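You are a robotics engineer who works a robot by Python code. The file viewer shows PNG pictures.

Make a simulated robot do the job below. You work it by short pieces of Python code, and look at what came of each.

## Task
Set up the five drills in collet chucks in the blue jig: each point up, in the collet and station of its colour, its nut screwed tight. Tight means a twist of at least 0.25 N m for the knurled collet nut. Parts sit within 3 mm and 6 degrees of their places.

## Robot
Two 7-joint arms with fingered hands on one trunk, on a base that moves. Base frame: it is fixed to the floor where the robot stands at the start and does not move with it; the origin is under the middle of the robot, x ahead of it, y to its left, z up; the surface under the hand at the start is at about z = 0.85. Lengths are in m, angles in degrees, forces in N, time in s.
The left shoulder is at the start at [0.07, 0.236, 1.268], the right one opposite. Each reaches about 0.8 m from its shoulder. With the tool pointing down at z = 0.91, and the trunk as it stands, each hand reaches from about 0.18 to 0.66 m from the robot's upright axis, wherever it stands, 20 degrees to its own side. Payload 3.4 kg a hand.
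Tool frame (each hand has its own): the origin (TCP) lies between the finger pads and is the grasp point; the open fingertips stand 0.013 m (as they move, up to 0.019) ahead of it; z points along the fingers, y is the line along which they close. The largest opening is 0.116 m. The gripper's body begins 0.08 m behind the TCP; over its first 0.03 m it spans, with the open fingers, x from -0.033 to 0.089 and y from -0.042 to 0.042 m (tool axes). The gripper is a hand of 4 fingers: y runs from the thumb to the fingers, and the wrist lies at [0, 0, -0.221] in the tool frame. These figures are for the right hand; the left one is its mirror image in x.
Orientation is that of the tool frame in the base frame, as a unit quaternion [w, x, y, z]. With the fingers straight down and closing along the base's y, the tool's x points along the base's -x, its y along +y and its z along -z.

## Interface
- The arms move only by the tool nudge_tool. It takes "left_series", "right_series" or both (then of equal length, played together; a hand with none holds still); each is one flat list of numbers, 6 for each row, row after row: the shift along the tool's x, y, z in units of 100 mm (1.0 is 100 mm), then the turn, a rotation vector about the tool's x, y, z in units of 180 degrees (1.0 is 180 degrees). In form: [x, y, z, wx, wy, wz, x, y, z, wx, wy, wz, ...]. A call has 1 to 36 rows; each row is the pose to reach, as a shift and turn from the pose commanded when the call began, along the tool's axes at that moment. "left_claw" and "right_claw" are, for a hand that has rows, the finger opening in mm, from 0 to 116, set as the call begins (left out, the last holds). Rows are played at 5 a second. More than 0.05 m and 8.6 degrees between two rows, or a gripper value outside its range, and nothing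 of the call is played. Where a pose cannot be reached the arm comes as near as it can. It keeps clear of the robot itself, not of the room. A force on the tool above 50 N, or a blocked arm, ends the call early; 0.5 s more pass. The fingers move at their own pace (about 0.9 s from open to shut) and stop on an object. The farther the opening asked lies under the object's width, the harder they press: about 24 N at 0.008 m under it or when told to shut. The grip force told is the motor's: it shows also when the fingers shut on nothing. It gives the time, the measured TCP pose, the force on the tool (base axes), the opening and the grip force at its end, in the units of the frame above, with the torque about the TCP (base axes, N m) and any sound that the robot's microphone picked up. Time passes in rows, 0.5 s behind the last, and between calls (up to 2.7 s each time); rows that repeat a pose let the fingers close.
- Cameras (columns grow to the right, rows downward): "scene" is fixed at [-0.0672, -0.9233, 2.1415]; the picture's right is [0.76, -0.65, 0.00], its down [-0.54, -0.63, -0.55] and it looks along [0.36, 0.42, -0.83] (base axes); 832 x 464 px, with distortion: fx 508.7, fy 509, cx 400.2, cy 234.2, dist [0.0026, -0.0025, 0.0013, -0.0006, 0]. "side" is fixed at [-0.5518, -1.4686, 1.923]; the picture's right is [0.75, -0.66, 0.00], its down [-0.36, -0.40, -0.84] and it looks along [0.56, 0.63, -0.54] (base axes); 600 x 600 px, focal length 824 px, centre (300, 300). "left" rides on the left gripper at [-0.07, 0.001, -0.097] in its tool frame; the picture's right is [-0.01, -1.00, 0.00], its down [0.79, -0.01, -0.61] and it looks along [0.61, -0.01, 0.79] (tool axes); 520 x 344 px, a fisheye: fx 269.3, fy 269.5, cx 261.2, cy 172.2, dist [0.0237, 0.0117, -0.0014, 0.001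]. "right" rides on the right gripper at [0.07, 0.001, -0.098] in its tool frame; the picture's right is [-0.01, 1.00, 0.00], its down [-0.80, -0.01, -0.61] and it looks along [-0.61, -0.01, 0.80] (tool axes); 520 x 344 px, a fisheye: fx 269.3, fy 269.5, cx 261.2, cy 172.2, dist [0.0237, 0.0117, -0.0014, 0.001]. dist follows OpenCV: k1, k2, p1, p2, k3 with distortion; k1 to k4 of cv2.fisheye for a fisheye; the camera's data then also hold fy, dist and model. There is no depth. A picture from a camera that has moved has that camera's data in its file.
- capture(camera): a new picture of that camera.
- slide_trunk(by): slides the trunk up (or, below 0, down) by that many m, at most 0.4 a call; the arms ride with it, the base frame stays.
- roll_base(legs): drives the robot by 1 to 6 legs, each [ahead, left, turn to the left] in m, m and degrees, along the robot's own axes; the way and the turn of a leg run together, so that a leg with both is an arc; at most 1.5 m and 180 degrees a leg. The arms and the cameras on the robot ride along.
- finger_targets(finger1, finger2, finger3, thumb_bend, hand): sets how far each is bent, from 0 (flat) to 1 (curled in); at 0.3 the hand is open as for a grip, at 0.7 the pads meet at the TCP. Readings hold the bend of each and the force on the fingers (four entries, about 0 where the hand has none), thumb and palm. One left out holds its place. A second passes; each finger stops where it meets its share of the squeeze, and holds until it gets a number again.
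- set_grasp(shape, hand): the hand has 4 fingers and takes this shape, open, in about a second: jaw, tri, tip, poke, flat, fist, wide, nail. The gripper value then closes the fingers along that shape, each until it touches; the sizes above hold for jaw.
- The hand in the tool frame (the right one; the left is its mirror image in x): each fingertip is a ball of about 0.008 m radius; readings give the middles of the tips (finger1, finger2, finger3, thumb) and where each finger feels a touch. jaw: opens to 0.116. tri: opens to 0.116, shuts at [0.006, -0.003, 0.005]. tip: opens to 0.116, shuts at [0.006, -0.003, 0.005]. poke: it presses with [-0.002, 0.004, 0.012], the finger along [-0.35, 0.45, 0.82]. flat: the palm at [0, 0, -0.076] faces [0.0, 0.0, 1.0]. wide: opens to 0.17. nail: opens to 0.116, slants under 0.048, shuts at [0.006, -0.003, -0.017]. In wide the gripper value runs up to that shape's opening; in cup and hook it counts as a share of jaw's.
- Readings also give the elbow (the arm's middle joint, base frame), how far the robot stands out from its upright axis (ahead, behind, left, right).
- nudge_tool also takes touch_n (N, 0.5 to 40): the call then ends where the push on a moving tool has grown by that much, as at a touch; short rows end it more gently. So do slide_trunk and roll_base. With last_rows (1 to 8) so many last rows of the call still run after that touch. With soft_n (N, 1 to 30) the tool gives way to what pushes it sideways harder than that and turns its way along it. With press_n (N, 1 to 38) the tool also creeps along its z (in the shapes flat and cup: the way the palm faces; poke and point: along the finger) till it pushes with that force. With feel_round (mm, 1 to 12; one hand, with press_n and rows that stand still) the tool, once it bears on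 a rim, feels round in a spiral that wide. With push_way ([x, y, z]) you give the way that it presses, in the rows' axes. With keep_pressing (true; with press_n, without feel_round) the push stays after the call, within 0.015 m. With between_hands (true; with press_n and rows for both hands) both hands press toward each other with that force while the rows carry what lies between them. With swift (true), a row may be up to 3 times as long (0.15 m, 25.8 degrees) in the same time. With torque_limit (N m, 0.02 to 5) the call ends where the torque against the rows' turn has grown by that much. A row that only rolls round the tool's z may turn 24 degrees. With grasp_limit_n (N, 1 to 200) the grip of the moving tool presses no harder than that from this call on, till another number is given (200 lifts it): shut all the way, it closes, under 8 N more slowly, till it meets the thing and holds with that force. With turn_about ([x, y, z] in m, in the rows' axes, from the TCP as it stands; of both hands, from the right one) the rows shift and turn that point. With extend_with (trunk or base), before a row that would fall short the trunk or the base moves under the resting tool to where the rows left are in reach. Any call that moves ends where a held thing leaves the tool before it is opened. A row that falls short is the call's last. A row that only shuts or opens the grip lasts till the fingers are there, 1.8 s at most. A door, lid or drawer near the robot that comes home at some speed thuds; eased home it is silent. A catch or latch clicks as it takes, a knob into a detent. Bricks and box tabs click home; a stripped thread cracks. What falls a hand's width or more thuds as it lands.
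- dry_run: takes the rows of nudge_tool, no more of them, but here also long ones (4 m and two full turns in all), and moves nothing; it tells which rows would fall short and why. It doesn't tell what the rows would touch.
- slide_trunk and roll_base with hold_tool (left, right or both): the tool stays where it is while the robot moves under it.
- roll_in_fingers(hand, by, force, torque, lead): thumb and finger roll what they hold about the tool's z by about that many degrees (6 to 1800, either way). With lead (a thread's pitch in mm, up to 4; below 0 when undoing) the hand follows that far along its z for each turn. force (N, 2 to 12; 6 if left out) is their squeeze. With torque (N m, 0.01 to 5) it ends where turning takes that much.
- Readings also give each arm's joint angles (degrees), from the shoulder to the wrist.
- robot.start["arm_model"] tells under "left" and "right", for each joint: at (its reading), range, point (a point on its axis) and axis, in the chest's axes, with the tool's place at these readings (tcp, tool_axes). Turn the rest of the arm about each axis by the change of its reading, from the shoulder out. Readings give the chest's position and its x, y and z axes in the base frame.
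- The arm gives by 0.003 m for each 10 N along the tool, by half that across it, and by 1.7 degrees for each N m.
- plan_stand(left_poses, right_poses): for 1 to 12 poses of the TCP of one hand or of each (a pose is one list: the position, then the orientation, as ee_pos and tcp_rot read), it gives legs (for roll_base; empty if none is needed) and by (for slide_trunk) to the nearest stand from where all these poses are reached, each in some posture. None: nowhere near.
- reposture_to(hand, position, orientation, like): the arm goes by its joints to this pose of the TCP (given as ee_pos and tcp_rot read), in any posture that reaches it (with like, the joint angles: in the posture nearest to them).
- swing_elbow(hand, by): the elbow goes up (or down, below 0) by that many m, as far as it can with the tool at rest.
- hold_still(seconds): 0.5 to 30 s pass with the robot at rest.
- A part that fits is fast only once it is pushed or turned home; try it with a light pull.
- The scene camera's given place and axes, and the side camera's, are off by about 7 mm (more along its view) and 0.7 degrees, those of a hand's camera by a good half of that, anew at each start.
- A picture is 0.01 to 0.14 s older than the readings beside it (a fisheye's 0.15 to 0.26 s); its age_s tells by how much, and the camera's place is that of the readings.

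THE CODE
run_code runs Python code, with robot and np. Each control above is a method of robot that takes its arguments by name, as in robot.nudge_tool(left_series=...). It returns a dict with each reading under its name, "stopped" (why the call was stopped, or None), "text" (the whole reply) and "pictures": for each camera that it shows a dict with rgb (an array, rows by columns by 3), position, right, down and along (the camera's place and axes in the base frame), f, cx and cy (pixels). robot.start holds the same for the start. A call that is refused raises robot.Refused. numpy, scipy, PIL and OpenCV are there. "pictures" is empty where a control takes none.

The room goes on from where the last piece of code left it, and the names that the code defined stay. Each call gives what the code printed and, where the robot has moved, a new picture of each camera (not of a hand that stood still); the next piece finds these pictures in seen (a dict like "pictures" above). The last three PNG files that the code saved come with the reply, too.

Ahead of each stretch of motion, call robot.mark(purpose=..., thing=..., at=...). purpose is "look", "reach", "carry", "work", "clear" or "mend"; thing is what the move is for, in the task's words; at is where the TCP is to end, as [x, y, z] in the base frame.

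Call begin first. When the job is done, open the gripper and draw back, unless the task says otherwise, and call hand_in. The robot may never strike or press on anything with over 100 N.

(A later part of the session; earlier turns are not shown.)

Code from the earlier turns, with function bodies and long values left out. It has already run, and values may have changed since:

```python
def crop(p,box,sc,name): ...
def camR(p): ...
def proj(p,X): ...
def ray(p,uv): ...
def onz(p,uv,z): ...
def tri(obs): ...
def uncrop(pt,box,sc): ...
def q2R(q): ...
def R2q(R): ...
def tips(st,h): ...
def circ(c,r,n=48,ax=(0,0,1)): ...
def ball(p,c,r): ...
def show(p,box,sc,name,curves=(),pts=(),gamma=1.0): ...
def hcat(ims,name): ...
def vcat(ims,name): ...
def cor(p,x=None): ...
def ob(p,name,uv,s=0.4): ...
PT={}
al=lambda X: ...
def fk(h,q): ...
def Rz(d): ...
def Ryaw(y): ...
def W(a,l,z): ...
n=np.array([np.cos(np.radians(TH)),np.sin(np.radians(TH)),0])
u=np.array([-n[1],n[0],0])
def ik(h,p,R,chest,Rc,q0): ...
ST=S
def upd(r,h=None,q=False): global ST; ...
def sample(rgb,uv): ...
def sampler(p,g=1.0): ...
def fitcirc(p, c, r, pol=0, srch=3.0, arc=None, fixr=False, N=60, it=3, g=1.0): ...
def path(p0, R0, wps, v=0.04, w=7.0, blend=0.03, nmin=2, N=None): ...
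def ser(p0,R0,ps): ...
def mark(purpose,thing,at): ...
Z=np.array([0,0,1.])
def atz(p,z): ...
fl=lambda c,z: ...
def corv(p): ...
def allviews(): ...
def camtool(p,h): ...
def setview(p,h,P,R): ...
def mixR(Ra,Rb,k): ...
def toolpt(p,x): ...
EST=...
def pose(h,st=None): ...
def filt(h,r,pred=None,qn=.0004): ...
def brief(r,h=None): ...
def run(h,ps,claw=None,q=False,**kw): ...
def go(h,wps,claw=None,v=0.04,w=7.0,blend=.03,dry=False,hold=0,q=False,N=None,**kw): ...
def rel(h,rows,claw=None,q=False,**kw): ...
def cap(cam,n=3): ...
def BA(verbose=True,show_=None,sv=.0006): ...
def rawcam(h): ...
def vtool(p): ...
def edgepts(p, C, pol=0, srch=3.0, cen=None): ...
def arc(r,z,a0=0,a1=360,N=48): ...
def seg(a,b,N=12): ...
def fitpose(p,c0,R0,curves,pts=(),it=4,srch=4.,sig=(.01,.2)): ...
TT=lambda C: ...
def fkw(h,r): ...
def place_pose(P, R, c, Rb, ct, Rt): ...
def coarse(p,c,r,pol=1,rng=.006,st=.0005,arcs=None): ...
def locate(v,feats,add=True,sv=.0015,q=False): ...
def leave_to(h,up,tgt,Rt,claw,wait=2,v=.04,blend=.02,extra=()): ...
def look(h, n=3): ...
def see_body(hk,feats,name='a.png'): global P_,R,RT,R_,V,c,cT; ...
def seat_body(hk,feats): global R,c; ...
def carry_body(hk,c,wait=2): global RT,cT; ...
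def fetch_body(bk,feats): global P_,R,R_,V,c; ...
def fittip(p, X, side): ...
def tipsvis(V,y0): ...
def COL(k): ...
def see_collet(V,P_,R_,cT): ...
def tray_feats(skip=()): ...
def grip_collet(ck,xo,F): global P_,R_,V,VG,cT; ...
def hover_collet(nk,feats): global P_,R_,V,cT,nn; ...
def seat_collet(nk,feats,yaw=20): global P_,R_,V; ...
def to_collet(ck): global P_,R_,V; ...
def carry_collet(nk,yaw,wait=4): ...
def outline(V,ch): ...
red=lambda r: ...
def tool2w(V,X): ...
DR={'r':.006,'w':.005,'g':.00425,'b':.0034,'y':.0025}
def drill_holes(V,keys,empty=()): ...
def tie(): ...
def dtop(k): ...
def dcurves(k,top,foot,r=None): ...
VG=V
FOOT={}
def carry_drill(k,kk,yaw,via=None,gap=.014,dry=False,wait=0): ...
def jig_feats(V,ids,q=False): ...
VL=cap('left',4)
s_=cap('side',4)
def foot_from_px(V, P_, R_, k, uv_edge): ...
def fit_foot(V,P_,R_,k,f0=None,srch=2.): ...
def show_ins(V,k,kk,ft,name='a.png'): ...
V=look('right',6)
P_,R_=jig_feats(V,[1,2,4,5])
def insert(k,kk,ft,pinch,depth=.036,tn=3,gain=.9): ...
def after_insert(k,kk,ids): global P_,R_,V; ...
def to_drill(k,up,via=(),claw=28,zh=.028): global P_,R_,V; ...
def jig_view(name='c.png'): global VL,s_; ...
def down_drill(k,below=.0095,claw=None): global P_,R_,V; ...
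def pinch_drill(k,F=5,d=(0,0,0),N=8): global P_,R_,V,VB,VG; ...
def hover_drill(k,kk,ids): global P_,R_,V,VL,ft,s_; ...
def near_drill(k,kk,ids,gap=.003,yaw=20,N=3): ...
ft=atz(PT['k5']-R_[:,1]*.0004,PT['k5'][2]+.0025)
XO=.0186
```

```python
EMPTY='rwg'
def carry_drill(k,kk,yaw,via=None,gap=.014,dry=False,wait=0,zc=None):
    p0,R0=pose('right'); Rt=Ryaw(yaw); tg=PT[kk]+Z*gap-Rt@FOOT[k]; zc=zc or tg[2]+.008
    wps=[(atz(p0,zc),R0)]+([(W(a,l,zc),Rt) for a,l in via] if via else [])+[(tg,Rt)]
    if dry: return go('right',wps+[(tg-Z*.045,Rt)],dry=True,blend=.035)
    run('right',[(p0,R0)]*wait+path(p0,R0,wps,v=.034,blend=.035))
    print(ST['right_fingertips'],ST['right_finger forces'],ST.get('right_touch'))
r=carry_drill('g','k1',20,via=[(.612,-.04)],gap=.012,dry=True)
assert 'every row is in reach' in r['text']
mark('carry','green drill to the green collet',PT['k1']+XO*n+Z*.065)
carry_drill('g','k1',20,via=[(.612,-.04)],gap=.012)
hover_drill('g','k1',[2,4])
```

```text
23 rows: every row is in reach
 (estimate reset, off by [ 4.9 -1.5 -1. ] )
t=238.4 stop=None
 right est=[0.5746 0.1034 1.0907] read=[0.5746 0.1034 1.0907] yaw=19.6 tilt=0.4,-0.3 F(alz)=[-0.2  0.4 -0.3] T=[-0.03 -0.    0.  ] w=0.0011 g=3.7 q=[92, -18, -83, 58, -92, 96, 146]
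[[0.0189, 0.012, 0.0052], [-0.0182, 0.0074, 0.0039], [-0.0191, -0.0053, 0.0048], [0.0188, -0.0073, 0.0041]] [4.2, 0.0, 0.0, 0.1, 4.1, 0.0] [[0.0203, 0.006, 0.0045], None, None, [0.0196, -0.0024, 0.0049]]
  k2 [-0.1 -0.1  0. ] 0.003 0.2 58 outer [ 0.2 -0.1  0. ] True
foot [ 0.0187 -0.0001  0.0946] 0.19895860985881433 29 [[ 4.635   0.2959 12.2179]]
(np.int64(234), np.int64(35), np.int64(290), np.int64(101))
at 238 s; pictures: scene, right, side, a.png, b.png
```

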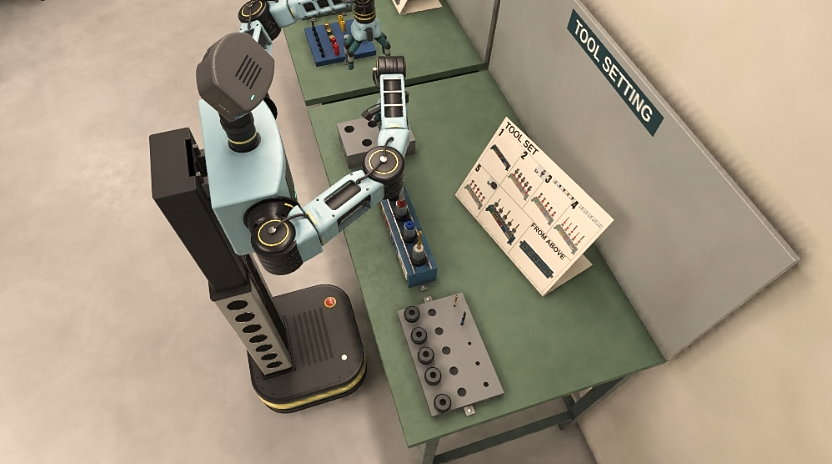

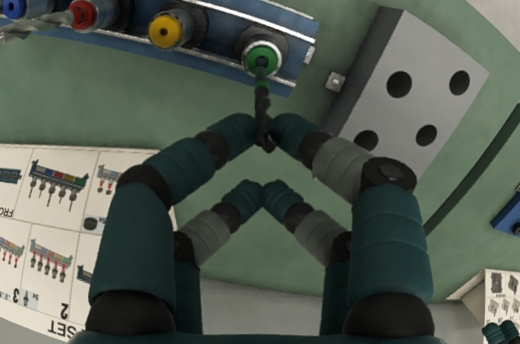

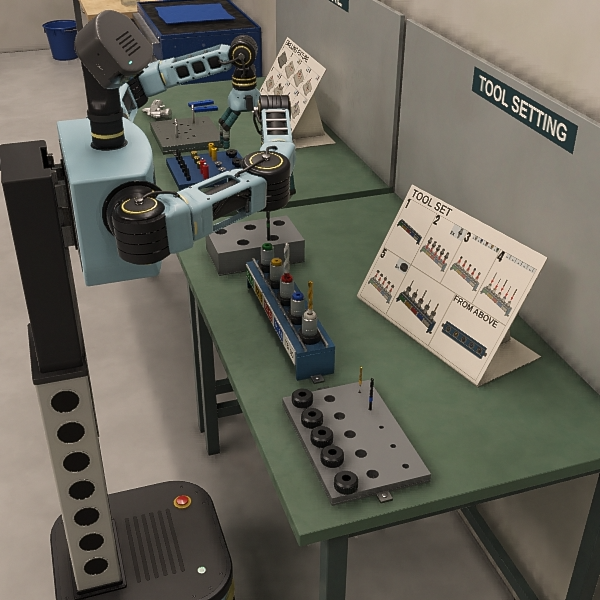

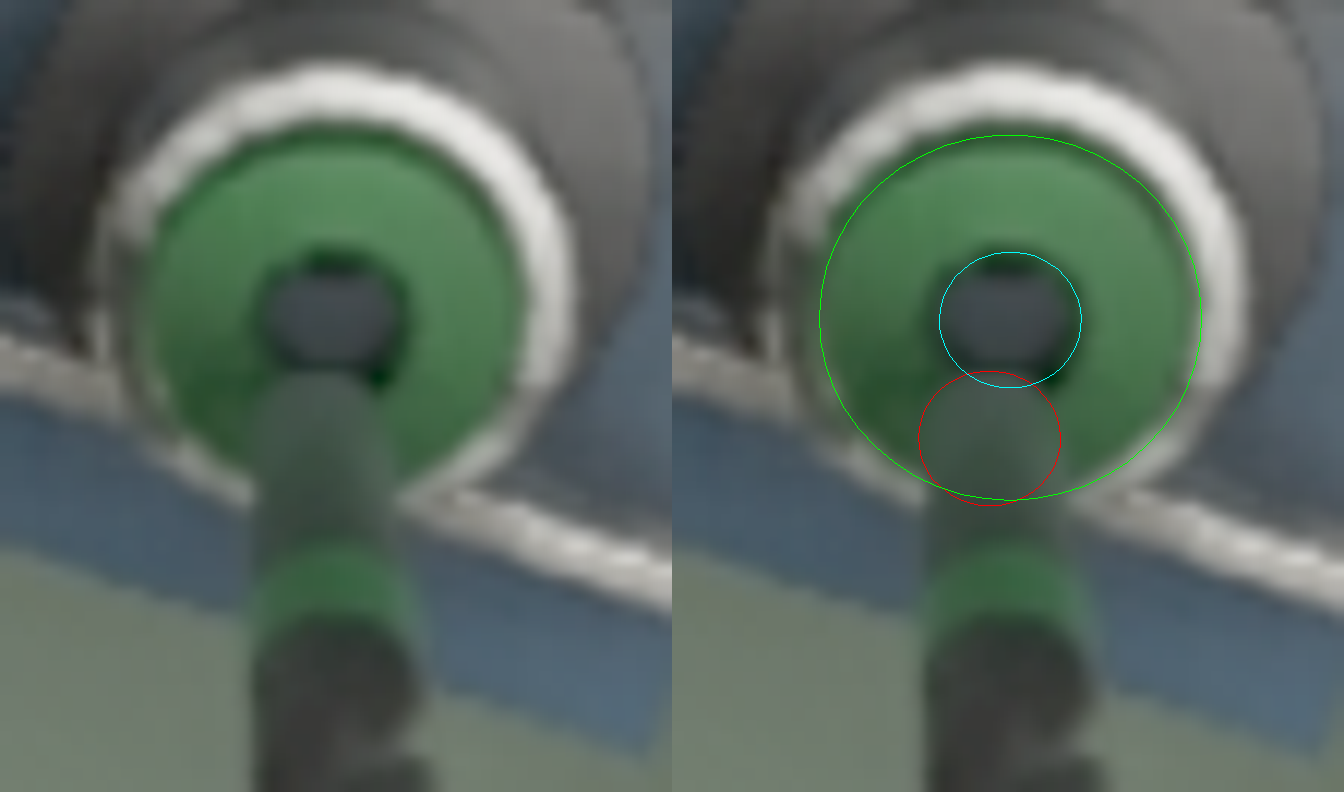

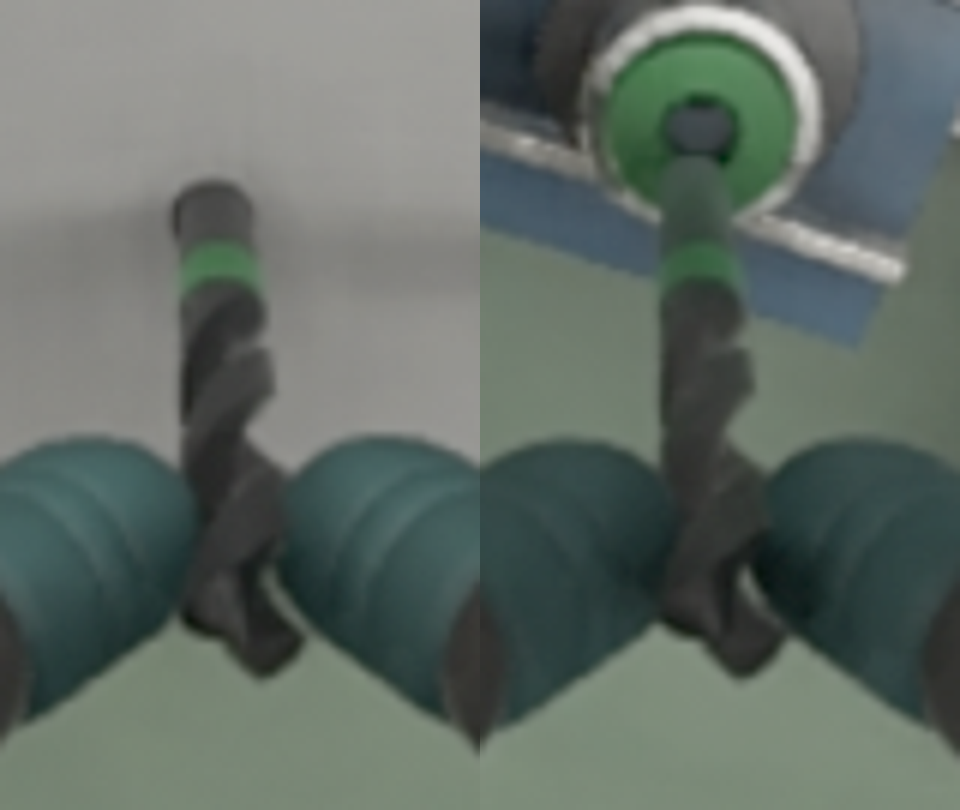

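```python
def target_obs(V,i,k):
    p=cor(V); d=p['position']-PT['n%d'%i]; az=np.degrees(np.arctan2(d@u,d@n))
    c0=coarse(p,PT['n%d'%i],.0125,rng=.004,arcs=(az-80,az+80)) 
    c,r_,e,m=fitcirc(p,c0,.0125,pol=1,srch=1.5,arc=(az-100,az+100),fixr=True)
    c2,r2,e2,m2=fitcirc(p,atz(c,PT['k%d'%i][2]),DR[k]+.0005,pol=1,srch=1.5,arc=(az-100,az+100),fixr=True)
    print('  nose',(al(c-PT['n%d'%i])[0]*1000).round(1),round(e,2),m,' hole',(al(c2-PT['k%d'%i])[0]*1000).round(1),round(e2,2),m2)
    if k!='w' and e<.3 and m>22: ob(V,'n%d'%i,proj(p,c)[0],.3)
def hover_drill(k,kk,ids,refit=True):
    global V,P_,R_,ft,VL,s_
    V=look('right',6); target_obs(V,int(kk[1]),k); P_,R_=jig_feats(V,ids); f2,e,m=fit_foot(V,P_,R_,k,srch=3 if refit else 1.2)
    ft=f2 if refit else P_+R_@FOOT[k]
    print('foot fit',R_.T@(f2-P_),e,m,'used',R_.T@(ft-P_),al(ft-PT[kk])*1000)
    print(show_ins(V,k,kk,ft))
    hcat([show(v,(225,40,305,175),6,None,gamma=.6) for v in (VG,V)],'b.png')
def near_drill(k,kk,ids,gap=.003,yaw=20,N=3,gain=.85):
    FOOT[k]=R_.T@(ft-P_); tg=PT[kk]+Z*gap-Ryaw(yaw)@FOOT[k]; tg=tg+(1-gain)*atz(P_-tg,0)
    go('right',[(tg,Ryaw(yaw))],N=N)
    hover_drill(k,kk,ids,refit=False)
target_obs(V,1,'g'); P_,R_=jig_feats(V,[]); ft,e,m=fit_foot(V,P_,R_,'g'); print(al(ft-PT['k1'])*1000)
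near_drill('g','k1',[2,4])
```

```text
nose [ 0.5 -0.   0. ] 0.11 31  hole [-0.3 -0.2  0. ] 0.11 31
[[ 4.4498  0.2591 12.233 ]]
t=239.5 stop=None
 right est=[0.569  0.1031 1.0827] read=[0.5671 0.1032 1.0829] yaw=19.9 tilt=-0.1,0.1 F(alz)=[-0.2 -0.6  1. ] T=[0.02 0.02 0.02] w=0.0011 g=4.0 q=[91, -17, -84, 61, -92, 95, 148]
  nose [-0.4 -0.5  0. ] 0.1 31  hole [-1.1 -0.8  0. ] 0.24 30
  k2 [-0.3 -0.4  0. ] 0.0034 0.12 58 outer [-0.5  0.4  0. ] True
foot fit [ 0.0195 -0.0007  0.0946] 0.12771613588022554 24 used [ 0.0187 -0.0001  0.0946] [[-0.086   0.0817  2.6438]]
(np.int64(232), np.int64(44), np.int64(288), np.int64(110))
at 239 s; pictures: scene, right, side, a.png, b.png
```

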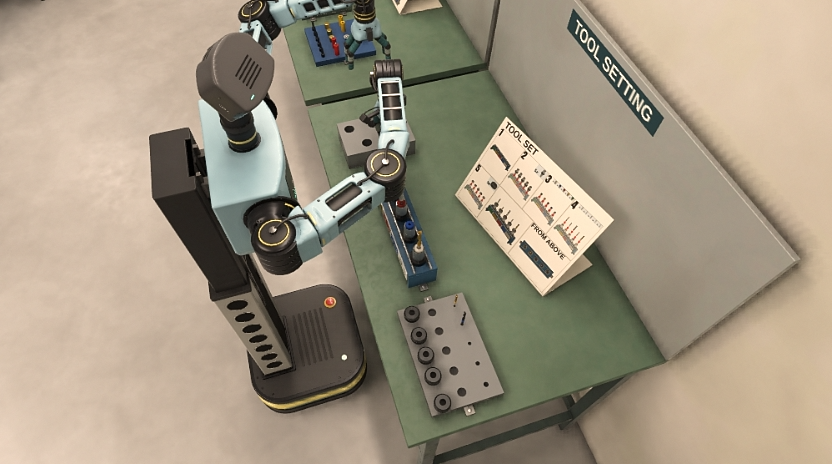

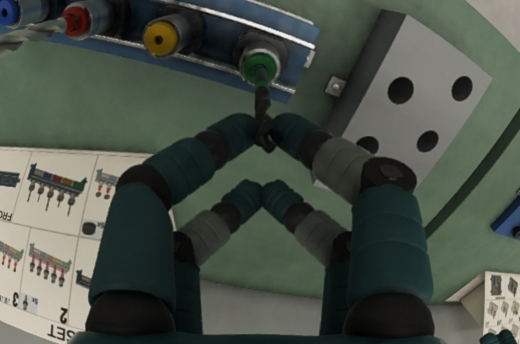

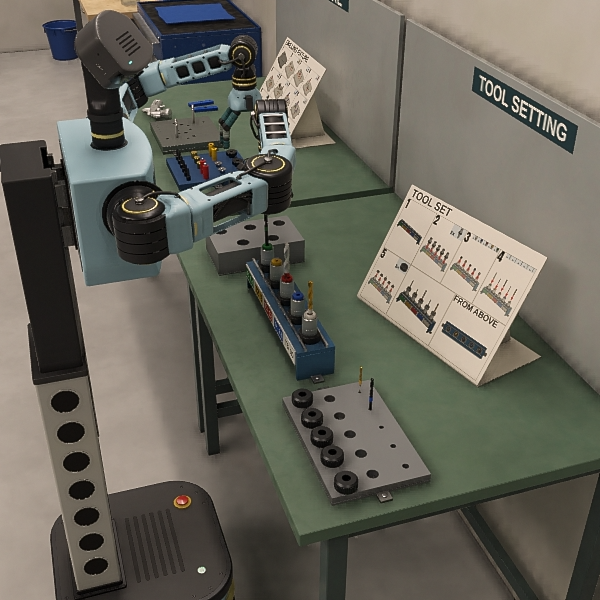

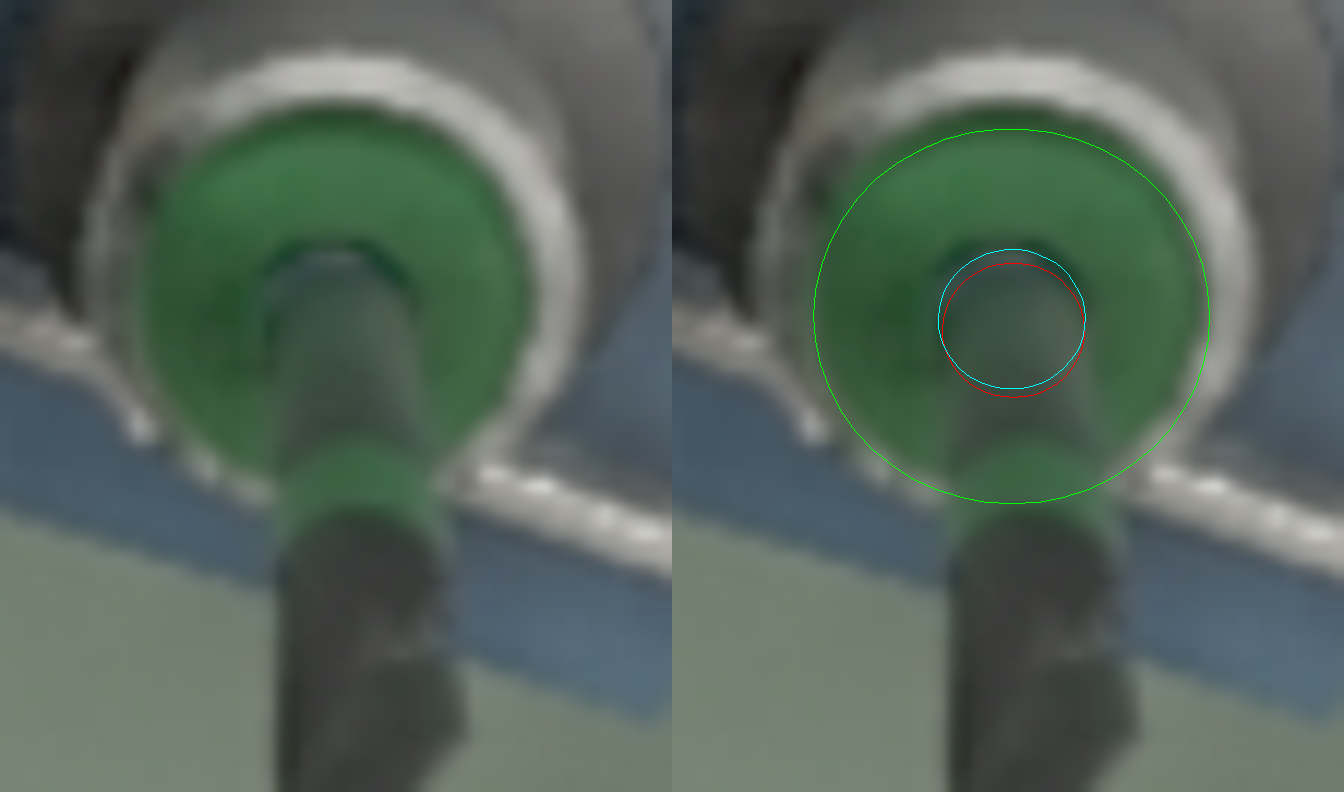

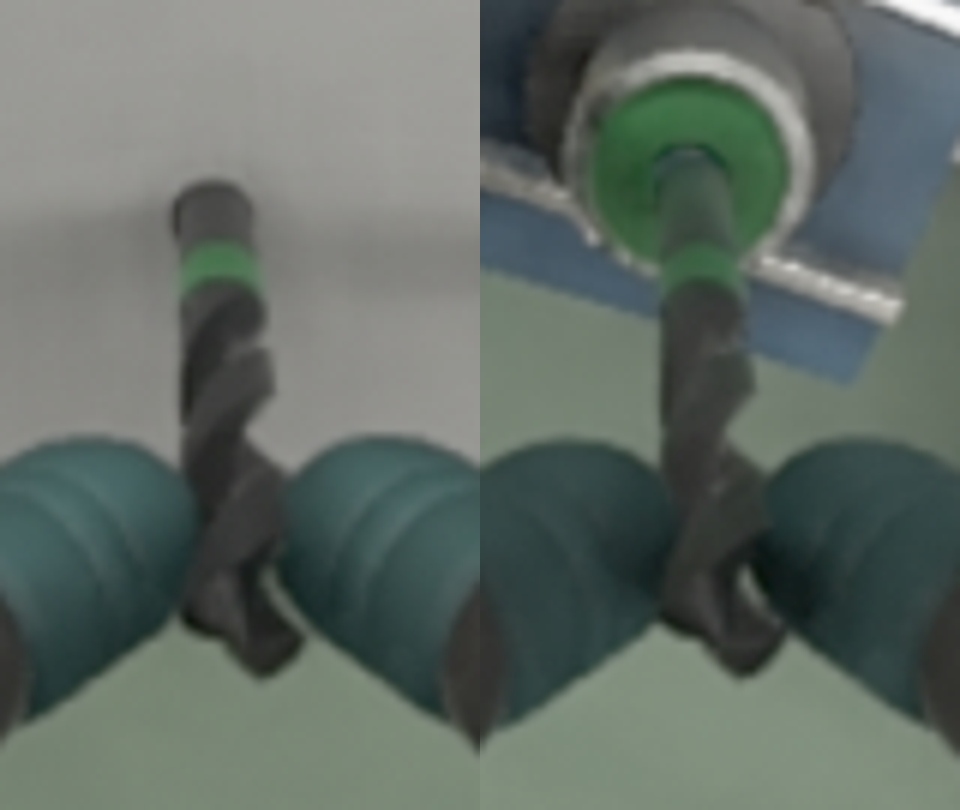

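```python
VI=V
insert('g','k1',ft+R_[:,1]*.0003,(.0187,.002,.005),depth=.028,tn=2.5); after_insert('g','k1',[2,4])
```

```text
t=242.5 stop=None
 right est=[0.5691 0.1011 1.0518] read=[0.5678 0.1012 1.0527] yaw=19.8 tilt=-0.1,0.1 F(alz)=[ 0.1  0.2 -0.9] T=[-0.01 -0.01 -0.03] w=0.0011 g=4.0 q=[88, -16, -86, 62, -94, 92, 148]
[[0.0189, 0.012, 0.0052], [-0.0182, 0.0074, 0.0039], [-0.0191, -0.0053, 0.0048], [0.0188, -0.0073, 0.0041]] [4.3, 0.0, 0.0, 0.0, 4.1, 0.0] [[0.0202, 0.0068, 0.005], None, None, [0.0201, -0.0018, 0.0048]]
foot by the carried offset [[  1.0118  -3.1597 -26.6724]]
at 242 s; pictures: scene, right, side, a.png
```

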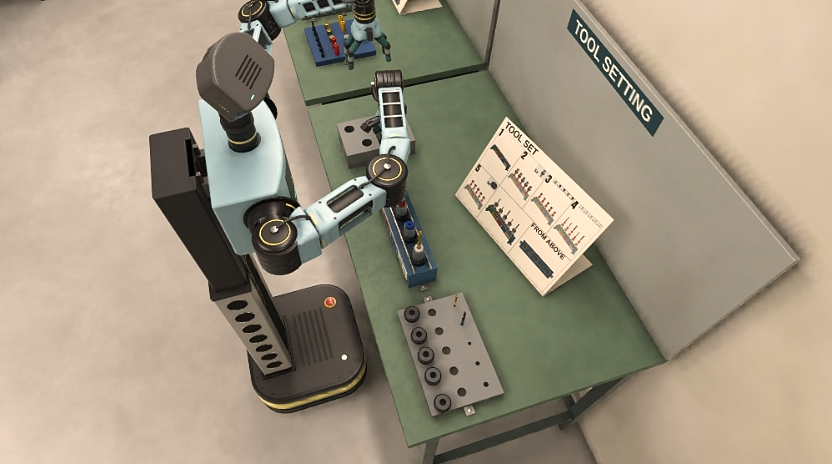

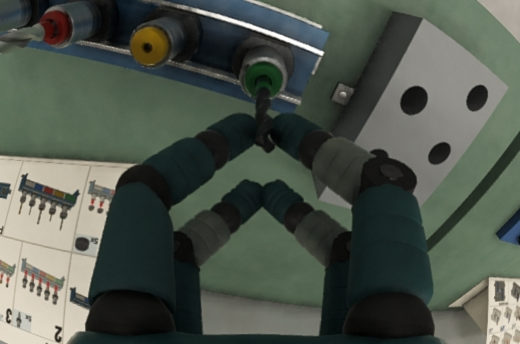

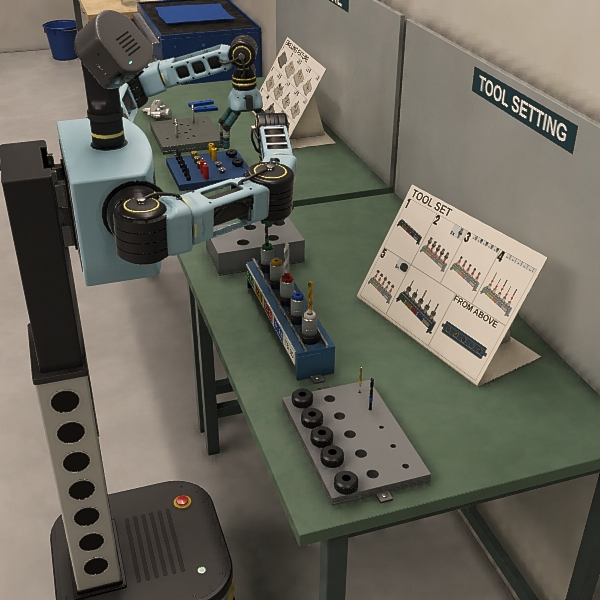

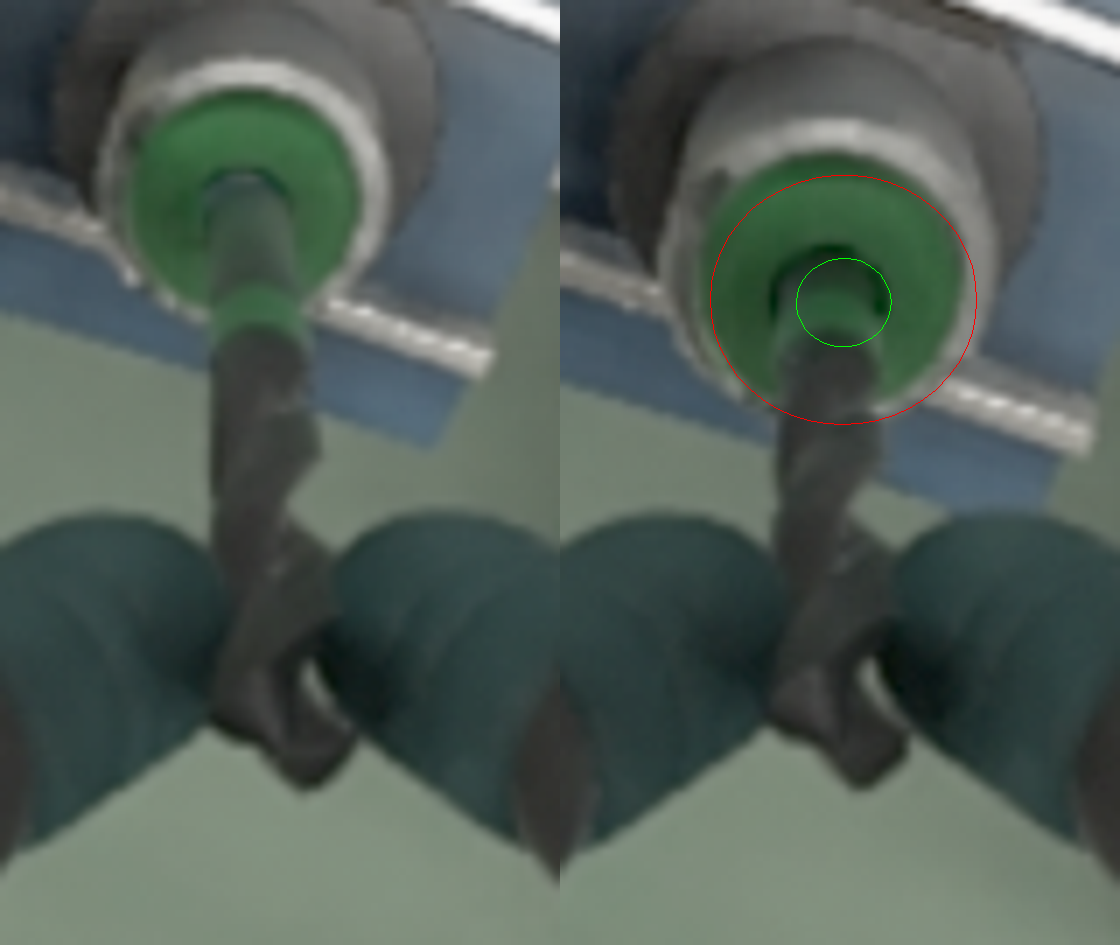

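```python
XO=.0183
to_drill('b',1.10,via=[(W(.605,-.25,1.10),Ryaw(10))],claw=22)
def down_drill(k,below=.0095,claw=None,gain=.85):
    global V,P_,R_
    tg=dtop(k)+XO*n-.001*u-Z*below; tg=tg+(1-gain)*atz(P_-tg,0)
    go('right',[(tg,Ryaw(0))],claw=claw,N=5)
    V=look('right',4); drill_holes(V,'rwgby',EMPTY); BA(False,sv=.001); P_,R_=vtool(V); EST['right']=[P_,R_,.0006**2]; p=corv(V)
    print('drill top in tool',R_.T@(dtop(k)-P_))
    show(p,(215,50,335,185),8,'a.png',dcurves(k,dtop(k),PT['db'+k]),gamma=.7)
def drill_holes(V,keys,empty=()):
    p=cor(V)
    for k in keys:
        d=p['position']-PT['db'+k]; az=np.degrees(np.arctan2(d@u,d@n))
        ar=(0,360) if k in empty else (az-105,az+105)
        c0=coarse(p,PT['db'+k],DR[k]+.0005,rng=.004,arcs=ar)
        c,r_,e,m=fitcirc(p,c0,DR[k]+.001,pol=1,srch=1.5,arc=ar,fixr=k not in empty); print(' hole',k,(al(c-PT['db'+k])[0]*1000).round(1),round(r_,4),round(e,2),m)
        if e<.3 and m>20: ob(V,'db'+k,proj(p,c)[0],.35)
down_drill('b',claw=18)
jig_view()
```

```text
t=248.7 stop=None
 right est=[ 0.6284 -0.4121  0.972 ] read=[ 0.6276 -0.4107  0.9712] yaw=0.1 tilt=-0.1,0.0 F(alz)=[-0.2  0.5 -1.5] T=[-0.   -0.02 -0.01] w=0.0224 g=0.1 q=[74, 66, -82, 96, -98, 83, 119]
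 hole r [ 1.4 -0.4  0. ] 0.4 53
 hole w [ 1.6 -0.6  0. ] 0.3 43
 hole g [ 1.  -1.2  0. ] 0.35 38
 hole b [ 1.6 -0.3  0. ] 0.1 35
 hole y [1.3 0.7 0. ] 0.3 35
drill top in tool [ 0.0162 -0.0014  0.0263]
t=250.1 stop=None
 right est=[ 0.6294 -0.4137  0.9355] read=[ 0.6305 -0.4132  0.9361] yaw=-0.1 tilt=-0.0,0.0 F(alz)=[-0.   0.3 -0.5] T=[0.02 0.02 0.02] w=0.0165 g=0.0 q=[70, 64, -84, 92, -99, 78, 119]
 hole r [-0.3  1.1  0. ] 0.0063 0.03 60
 hole w [-0.2  0.5  0. ] 0.0053 0.09 60
 hole g [-0.3  0.2  0. ] 0.0046 0.09 60
 hole b [ 0.4 -0.3  0. ] 0.0044 0.19 35
 hole y [0.3 0.3 0. ] 0.0035 0.29 35
drill top in tool [ 0.0186 -0.0006 -0.0088]
at 250 s; pictures: scene, right, side, a.png, c.png
```

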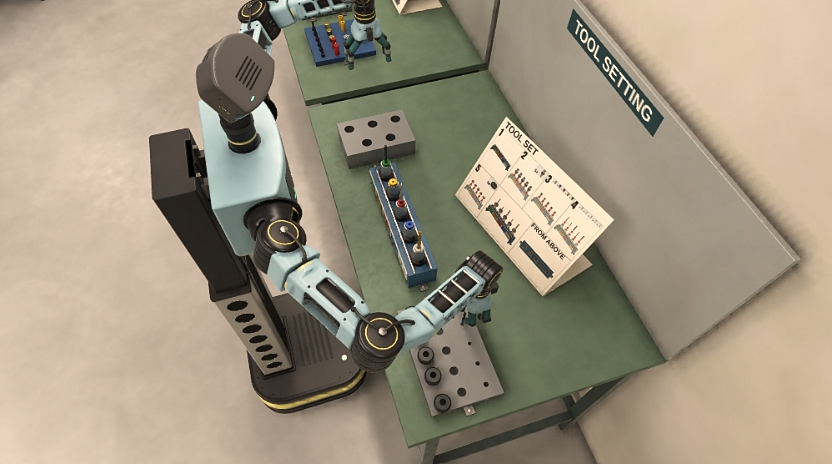

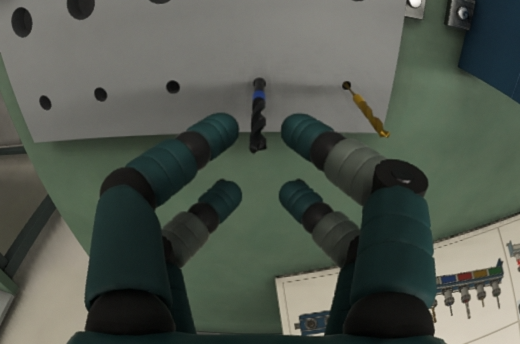

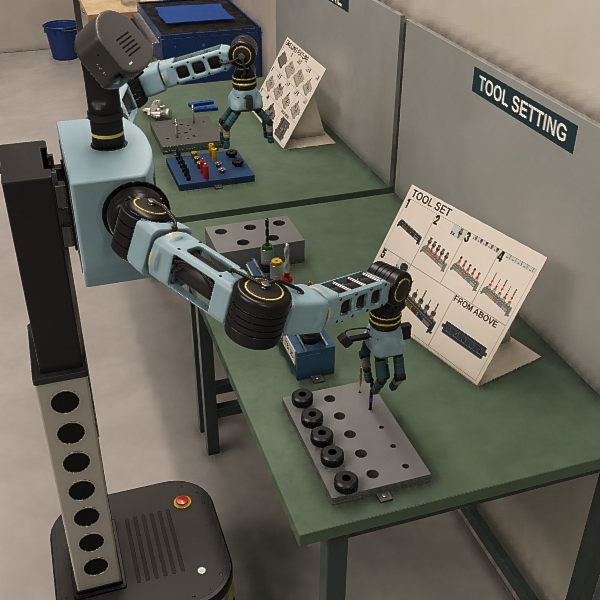

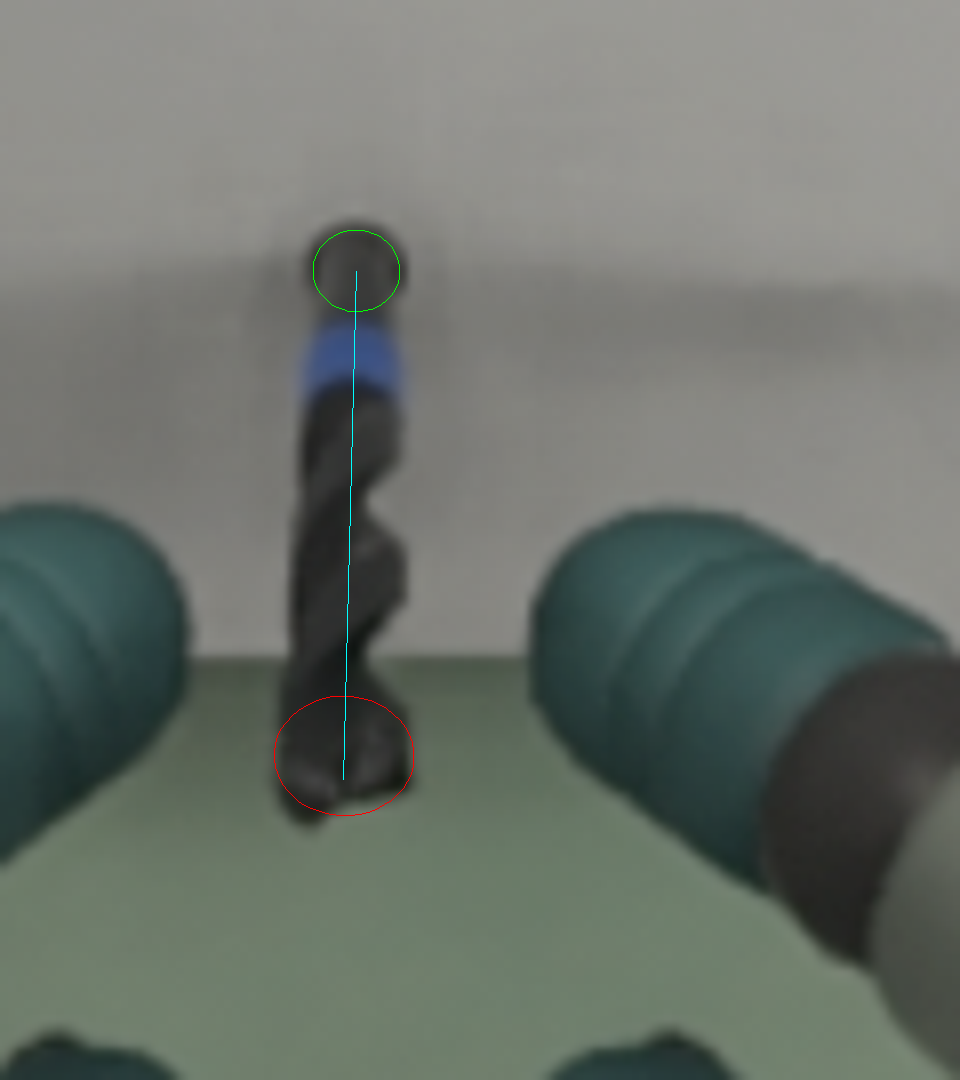

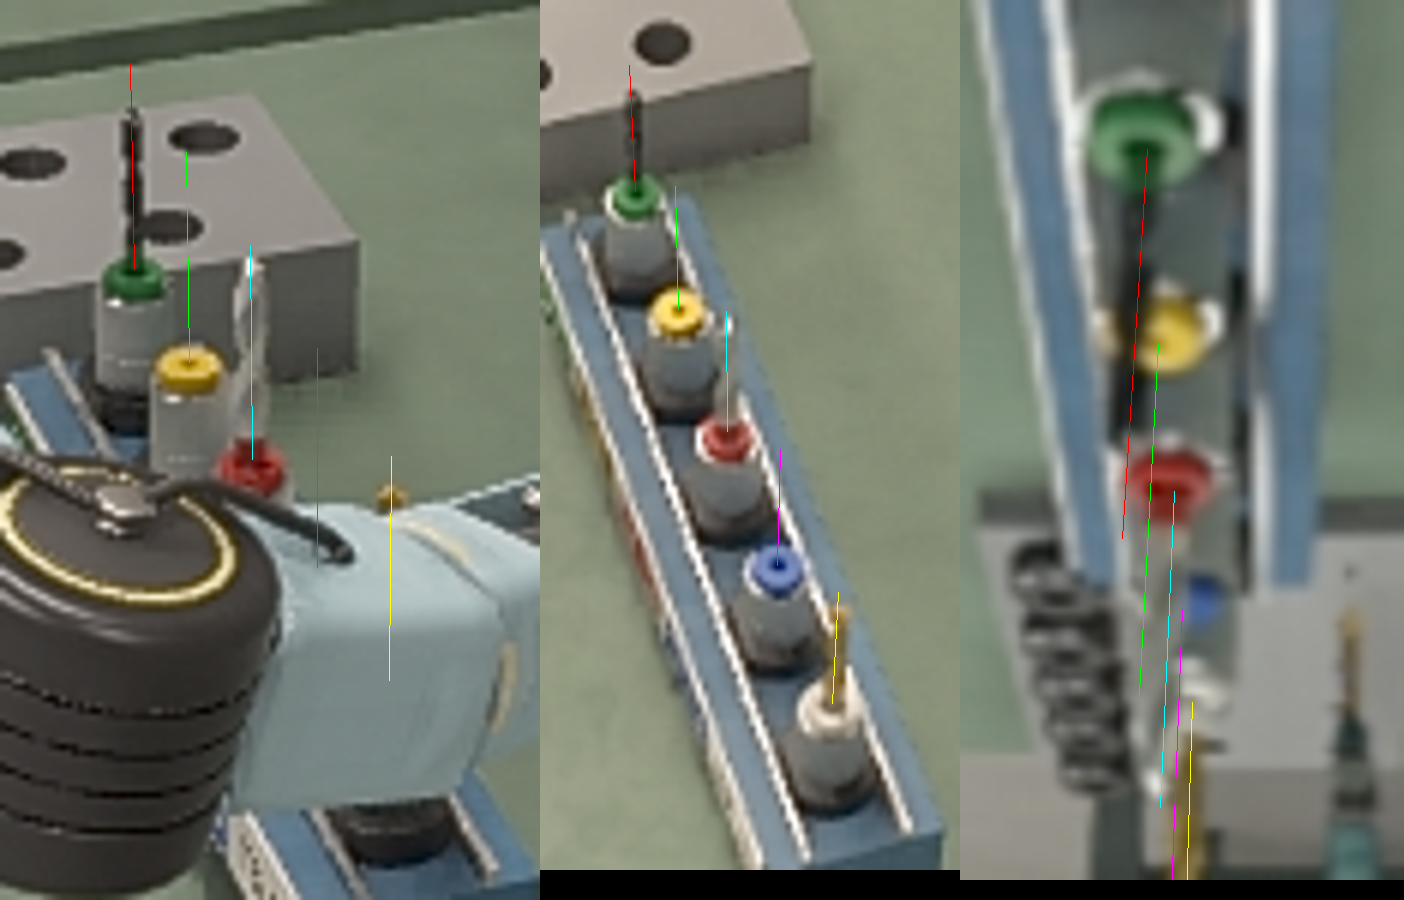

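```python
print(EMPTY,XO,DR)
print({k:np.round(al(v),4) for k,v in PT.items()})
```

```text
rwg 0.0183 {'r': 0.006, 'w': 0.005, 'g': 0.00425, 'b': 0.0034, 'y': 0.0025}
{'b1': array([[0.4913, 0.3277, 0.9717]]), 'b2': array([[0.5707, 0.328 , 0.9717]]), 'b3': array([[0.6511, 0.3285, 0.9717]]), 'b4': array([[0.531 , 0.2524, 0.9717]]), 'b5': array([[0.6109, 0.2522, 0.9717]]), 'blk1': array([[0.6842, 0.2123, 0.9177]]), 'blk1b': array([[0.6842, 0.2114, 0.8543]]), 'cb': array([[ 0.5455, -0.5813,  0.8872]]), 'cg': array([[ 0.5455, -0.5254,  0.8872]]), 'cr': array([[ 0.5458, -0.3574,  0.8872]]), 'cw': array([[ 0.5458, -0.4695,  0.8873]]), 'cy': array([[ 0.5458, -0.4135,  0.8872]]), 'dbb': array([[ 0.6109, -0.4135,  0.8691]]), 'dbg': array([[ 0.6109, -0.4696,  0.8691]]), 'dbr': array([[ 0.6109, -0.5818,  0.8691]]), 'dbw': array([[ 0.6109, -0.5257,  0.8691]]), 'dby': array([[ 0.611 , -0.3573,  0.8691]]), 'dtb': array([[ 0.6108, -0.4135,  0.9447]]), 'dtg': array([[ 0.6112, -0.4692,  0.9575]]), 'dtr': array([[ 0.6105, -0.5814,  0.9725]]), 'dtw': array([[ 0.6106, -0.5257,  0.9646]]), 'dty': array([[ 0.611 , -0.3578,  0.9336]]), 'h1': array([[0.551 , 0.0971, 0.9216]]), 'h2': array([[0.551 , 0.0189, 0.9216]]), 'h3': array([[ 0.551 , -0.0592,  0.9215]]), 'h4': array([[ 0.5509, -0.1373,  0.9215]]), 'h5': array([[ 0.5509, -0.2155,  0.9215]]), 'nut1': array([[ 0.4905, -0.3497,  0.889 ]]), 'nut2': array([[ 0.489 , -0.4132,  0.889 ]]), 'nut3': array([[ 0.489 , -0.4694,  0.889 ]]), 'nut4': array([[ 0.4889, -0.5254,  0.889 ]]), 'nut5': array([[ 0.4892, -0.5946,  0.889 ]]), 'tA': array([[ 0.4563, -0.325 ,  0.8691]]), 'tB': array([[ 0.645 , -0.3247,  0.8691]]), 'tC': array([[ 0.6451, -0.6148,  0.8691]]), 'tD': array([[ 0.4568, -0.6135,  0.8691]]), 'n5': array([[ 0.5509, -0.2162,  0.9781]]), 'n4':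 array([[ 0.5508, -0.1381,  0.9781]]), 'n3': array([[ 0.5511, -0.0592,  0.9781]]), 'n2': array([[0.5509, 0.0184, 0.9781]]), 'n1': array([[0.5515, 0.0966, 0.9781]]), 'k4': array([[ 0.5505, -0.1384,  0.9849]]), 'k3': array([[ 0.5512, -0.059 ,  0.9849]]), 'k2': array([[0.5504, 0.0185, 0.9849]]), 'k1': array([[0.5515, 0.0967, 0.9849]]), 'k5': array([[ 0.5511, -0.2165,  0.9849]]), 'e1': array([[ 0.5458, -0.3577,  0.8691]]), 'e2': array([[ 0.5457, -0.4137,  0.8691]]), 'e3': array([[ 0.5456, -0.4695,  0.8689]]), 'e4': array([[ 0.5453, -0.5254,  0.8689]]), 'e5': array([[ 0.5453, -0.5813,  0.8689]])}
at 250 s; pictures: none, as the robot has not moved
```

```python
mark('reach','blue drill',pose('right')[0])
pinch_drill('b',F=4)
carry_drill('b','k4',20,via=[(.612,-.25)],gap=.012,zc=None,dry=True)
```

```text
t=252.3 stop=None
 right est=[ 0.6298 -0.4129  0.9359] read=[ 0.6306 -0.4128  0.9359] yaw=-0.2 tilt=-0.1,0.0 F(alz)m=[ 0.2 -0.1  0.4] T=[ 0.02 -0.   -0.02] w=0.0003 g=3.7 q=[70, 64, -84, 92, -99, 78, 119]
[[0.0194, 0.0109, 0.005], [-0.019, 0.007, 0.0039], [-0.0185, -0.006, 0.0036], [0.0191, -0.0072, 0.0051]] [5.0, 0.0, 0.1, 0.0, 5.1, 0.0] [[0.0201, 0.0057, 0.0049], None, None, [0.0201, -0.0003, 0.0053]]
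 hole y [0.3 0.6 0. ] 0.0035 0.28 34
drill top in tool [ 0.0187 -0.0006 -0.0094] foot [ 0.0187 -0.0006  0.0813]
16 rows: every row is in reach
at 252 s; pictures: scene, right, side, a.png
```

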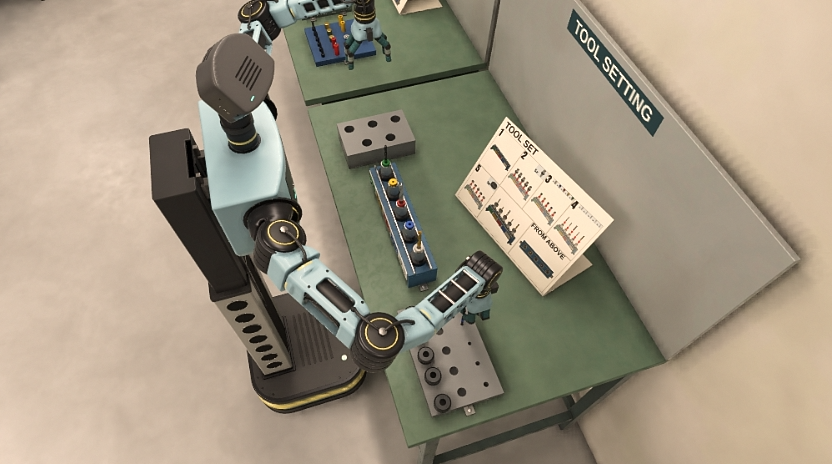

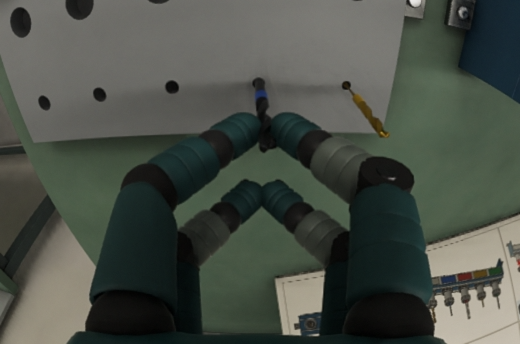

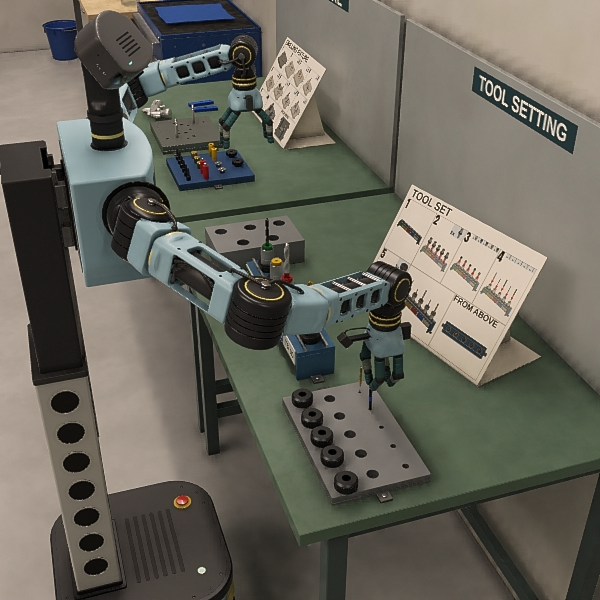

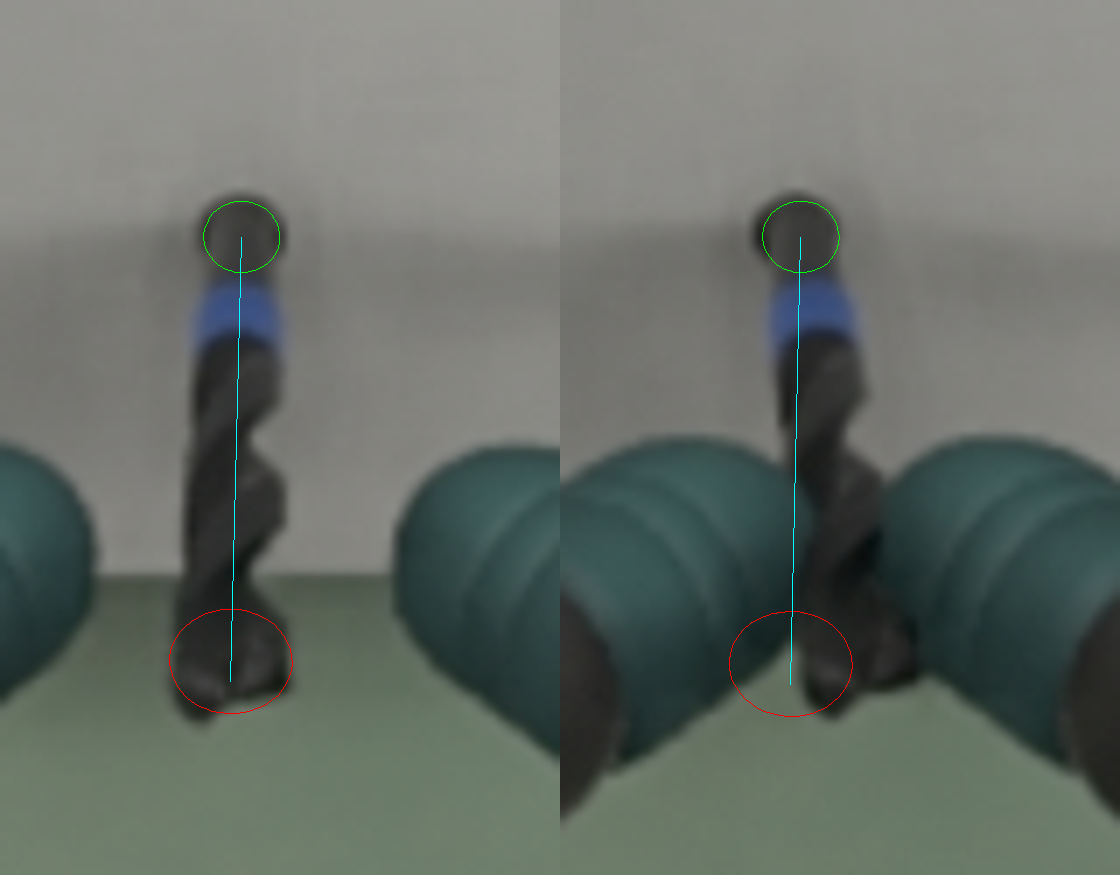

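```python
EMPTY='rwgb'
def carry_drill2(k,kk,yaw,via,gap=.012,dy=0,zc=None,dry=False):
    p0,R0=pose('right'); Rt=Ryaw(yaw); FOOT[k]=FOOT[k]+np.array([0,dy,0])*(not dry); tg=PT[kk]+Z*gap-Rt@FOOT[k]; zc=zc or tg[2]+.008
    p1=p0-R0[:,1]*dy+Z*.002
    wps=[(atz(p1,zc),R0)]+[(W(a,l,zc),Rt) for a,l in via]+[(tg,Rt)]
    if dry: return go('right',wps+[(tg-Z*.045,Rt)],dry=True,blend=.035)
    mark('carry',{'b':'blue','y':'yellow'}[k]+' drill',tg)
    run('right',[(p1,R0)]+path(p1,R0,wps,v=.034,blend=.035))
    print(ST['right_fingertips'],ST['right_finger forces'],ST.get('right_touch'))
carry_drill2('b','k4',20,[(.628,-.24)],dy=.0028)
hover_drill('b','k4',[2])
```

```text
t=257.2 stop=None
 right est=[ 0.5704 -0.1347  1.078 ] read=[ 0.5721 -0.1354  1.0778] yaw=20.0 tilt=-0.0,0.0 F(alz)=[ 0.9  0.1 -0.9] T=[ 0.    0.   -0.04] w=0.0003 g=3.5 q=[85, 32, -79, 108, -92, 99, 145]
[[0.0194, 0.0109, 0.005], [-0.019, 0.007, 0.0039], [-0.0185, -0.006, 0.0036], [0.0191, -0.0072, 0.0051]] [4.9, 0.0, 0.1, 0.0, 4.8, 0.0] [[0.0202, 0.0055, 0.0051], None, None, [0.0202, -0.0014, 0.0052]]
  nose [-0.8 -0.2  0. ] 0.18 31  hole [-1.5 -0.3  0. ] 0.15 30
  k2 [-1.5  0.   0. ] 0.0028 0.15 60 outer [0.2 0.2 0. ] True
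foot fit [0.0186 0.0012 0.0813] 0.09651944250442164 29 used [0.0186 0.0012 0.0813] [[ 2.4274 -1.5485 12.4156]]
(np.int64(237), np.int64(43), np.int64(293), np.int64(109))
at 257 s; pictures: scene, right, side, a.png, b.png
```

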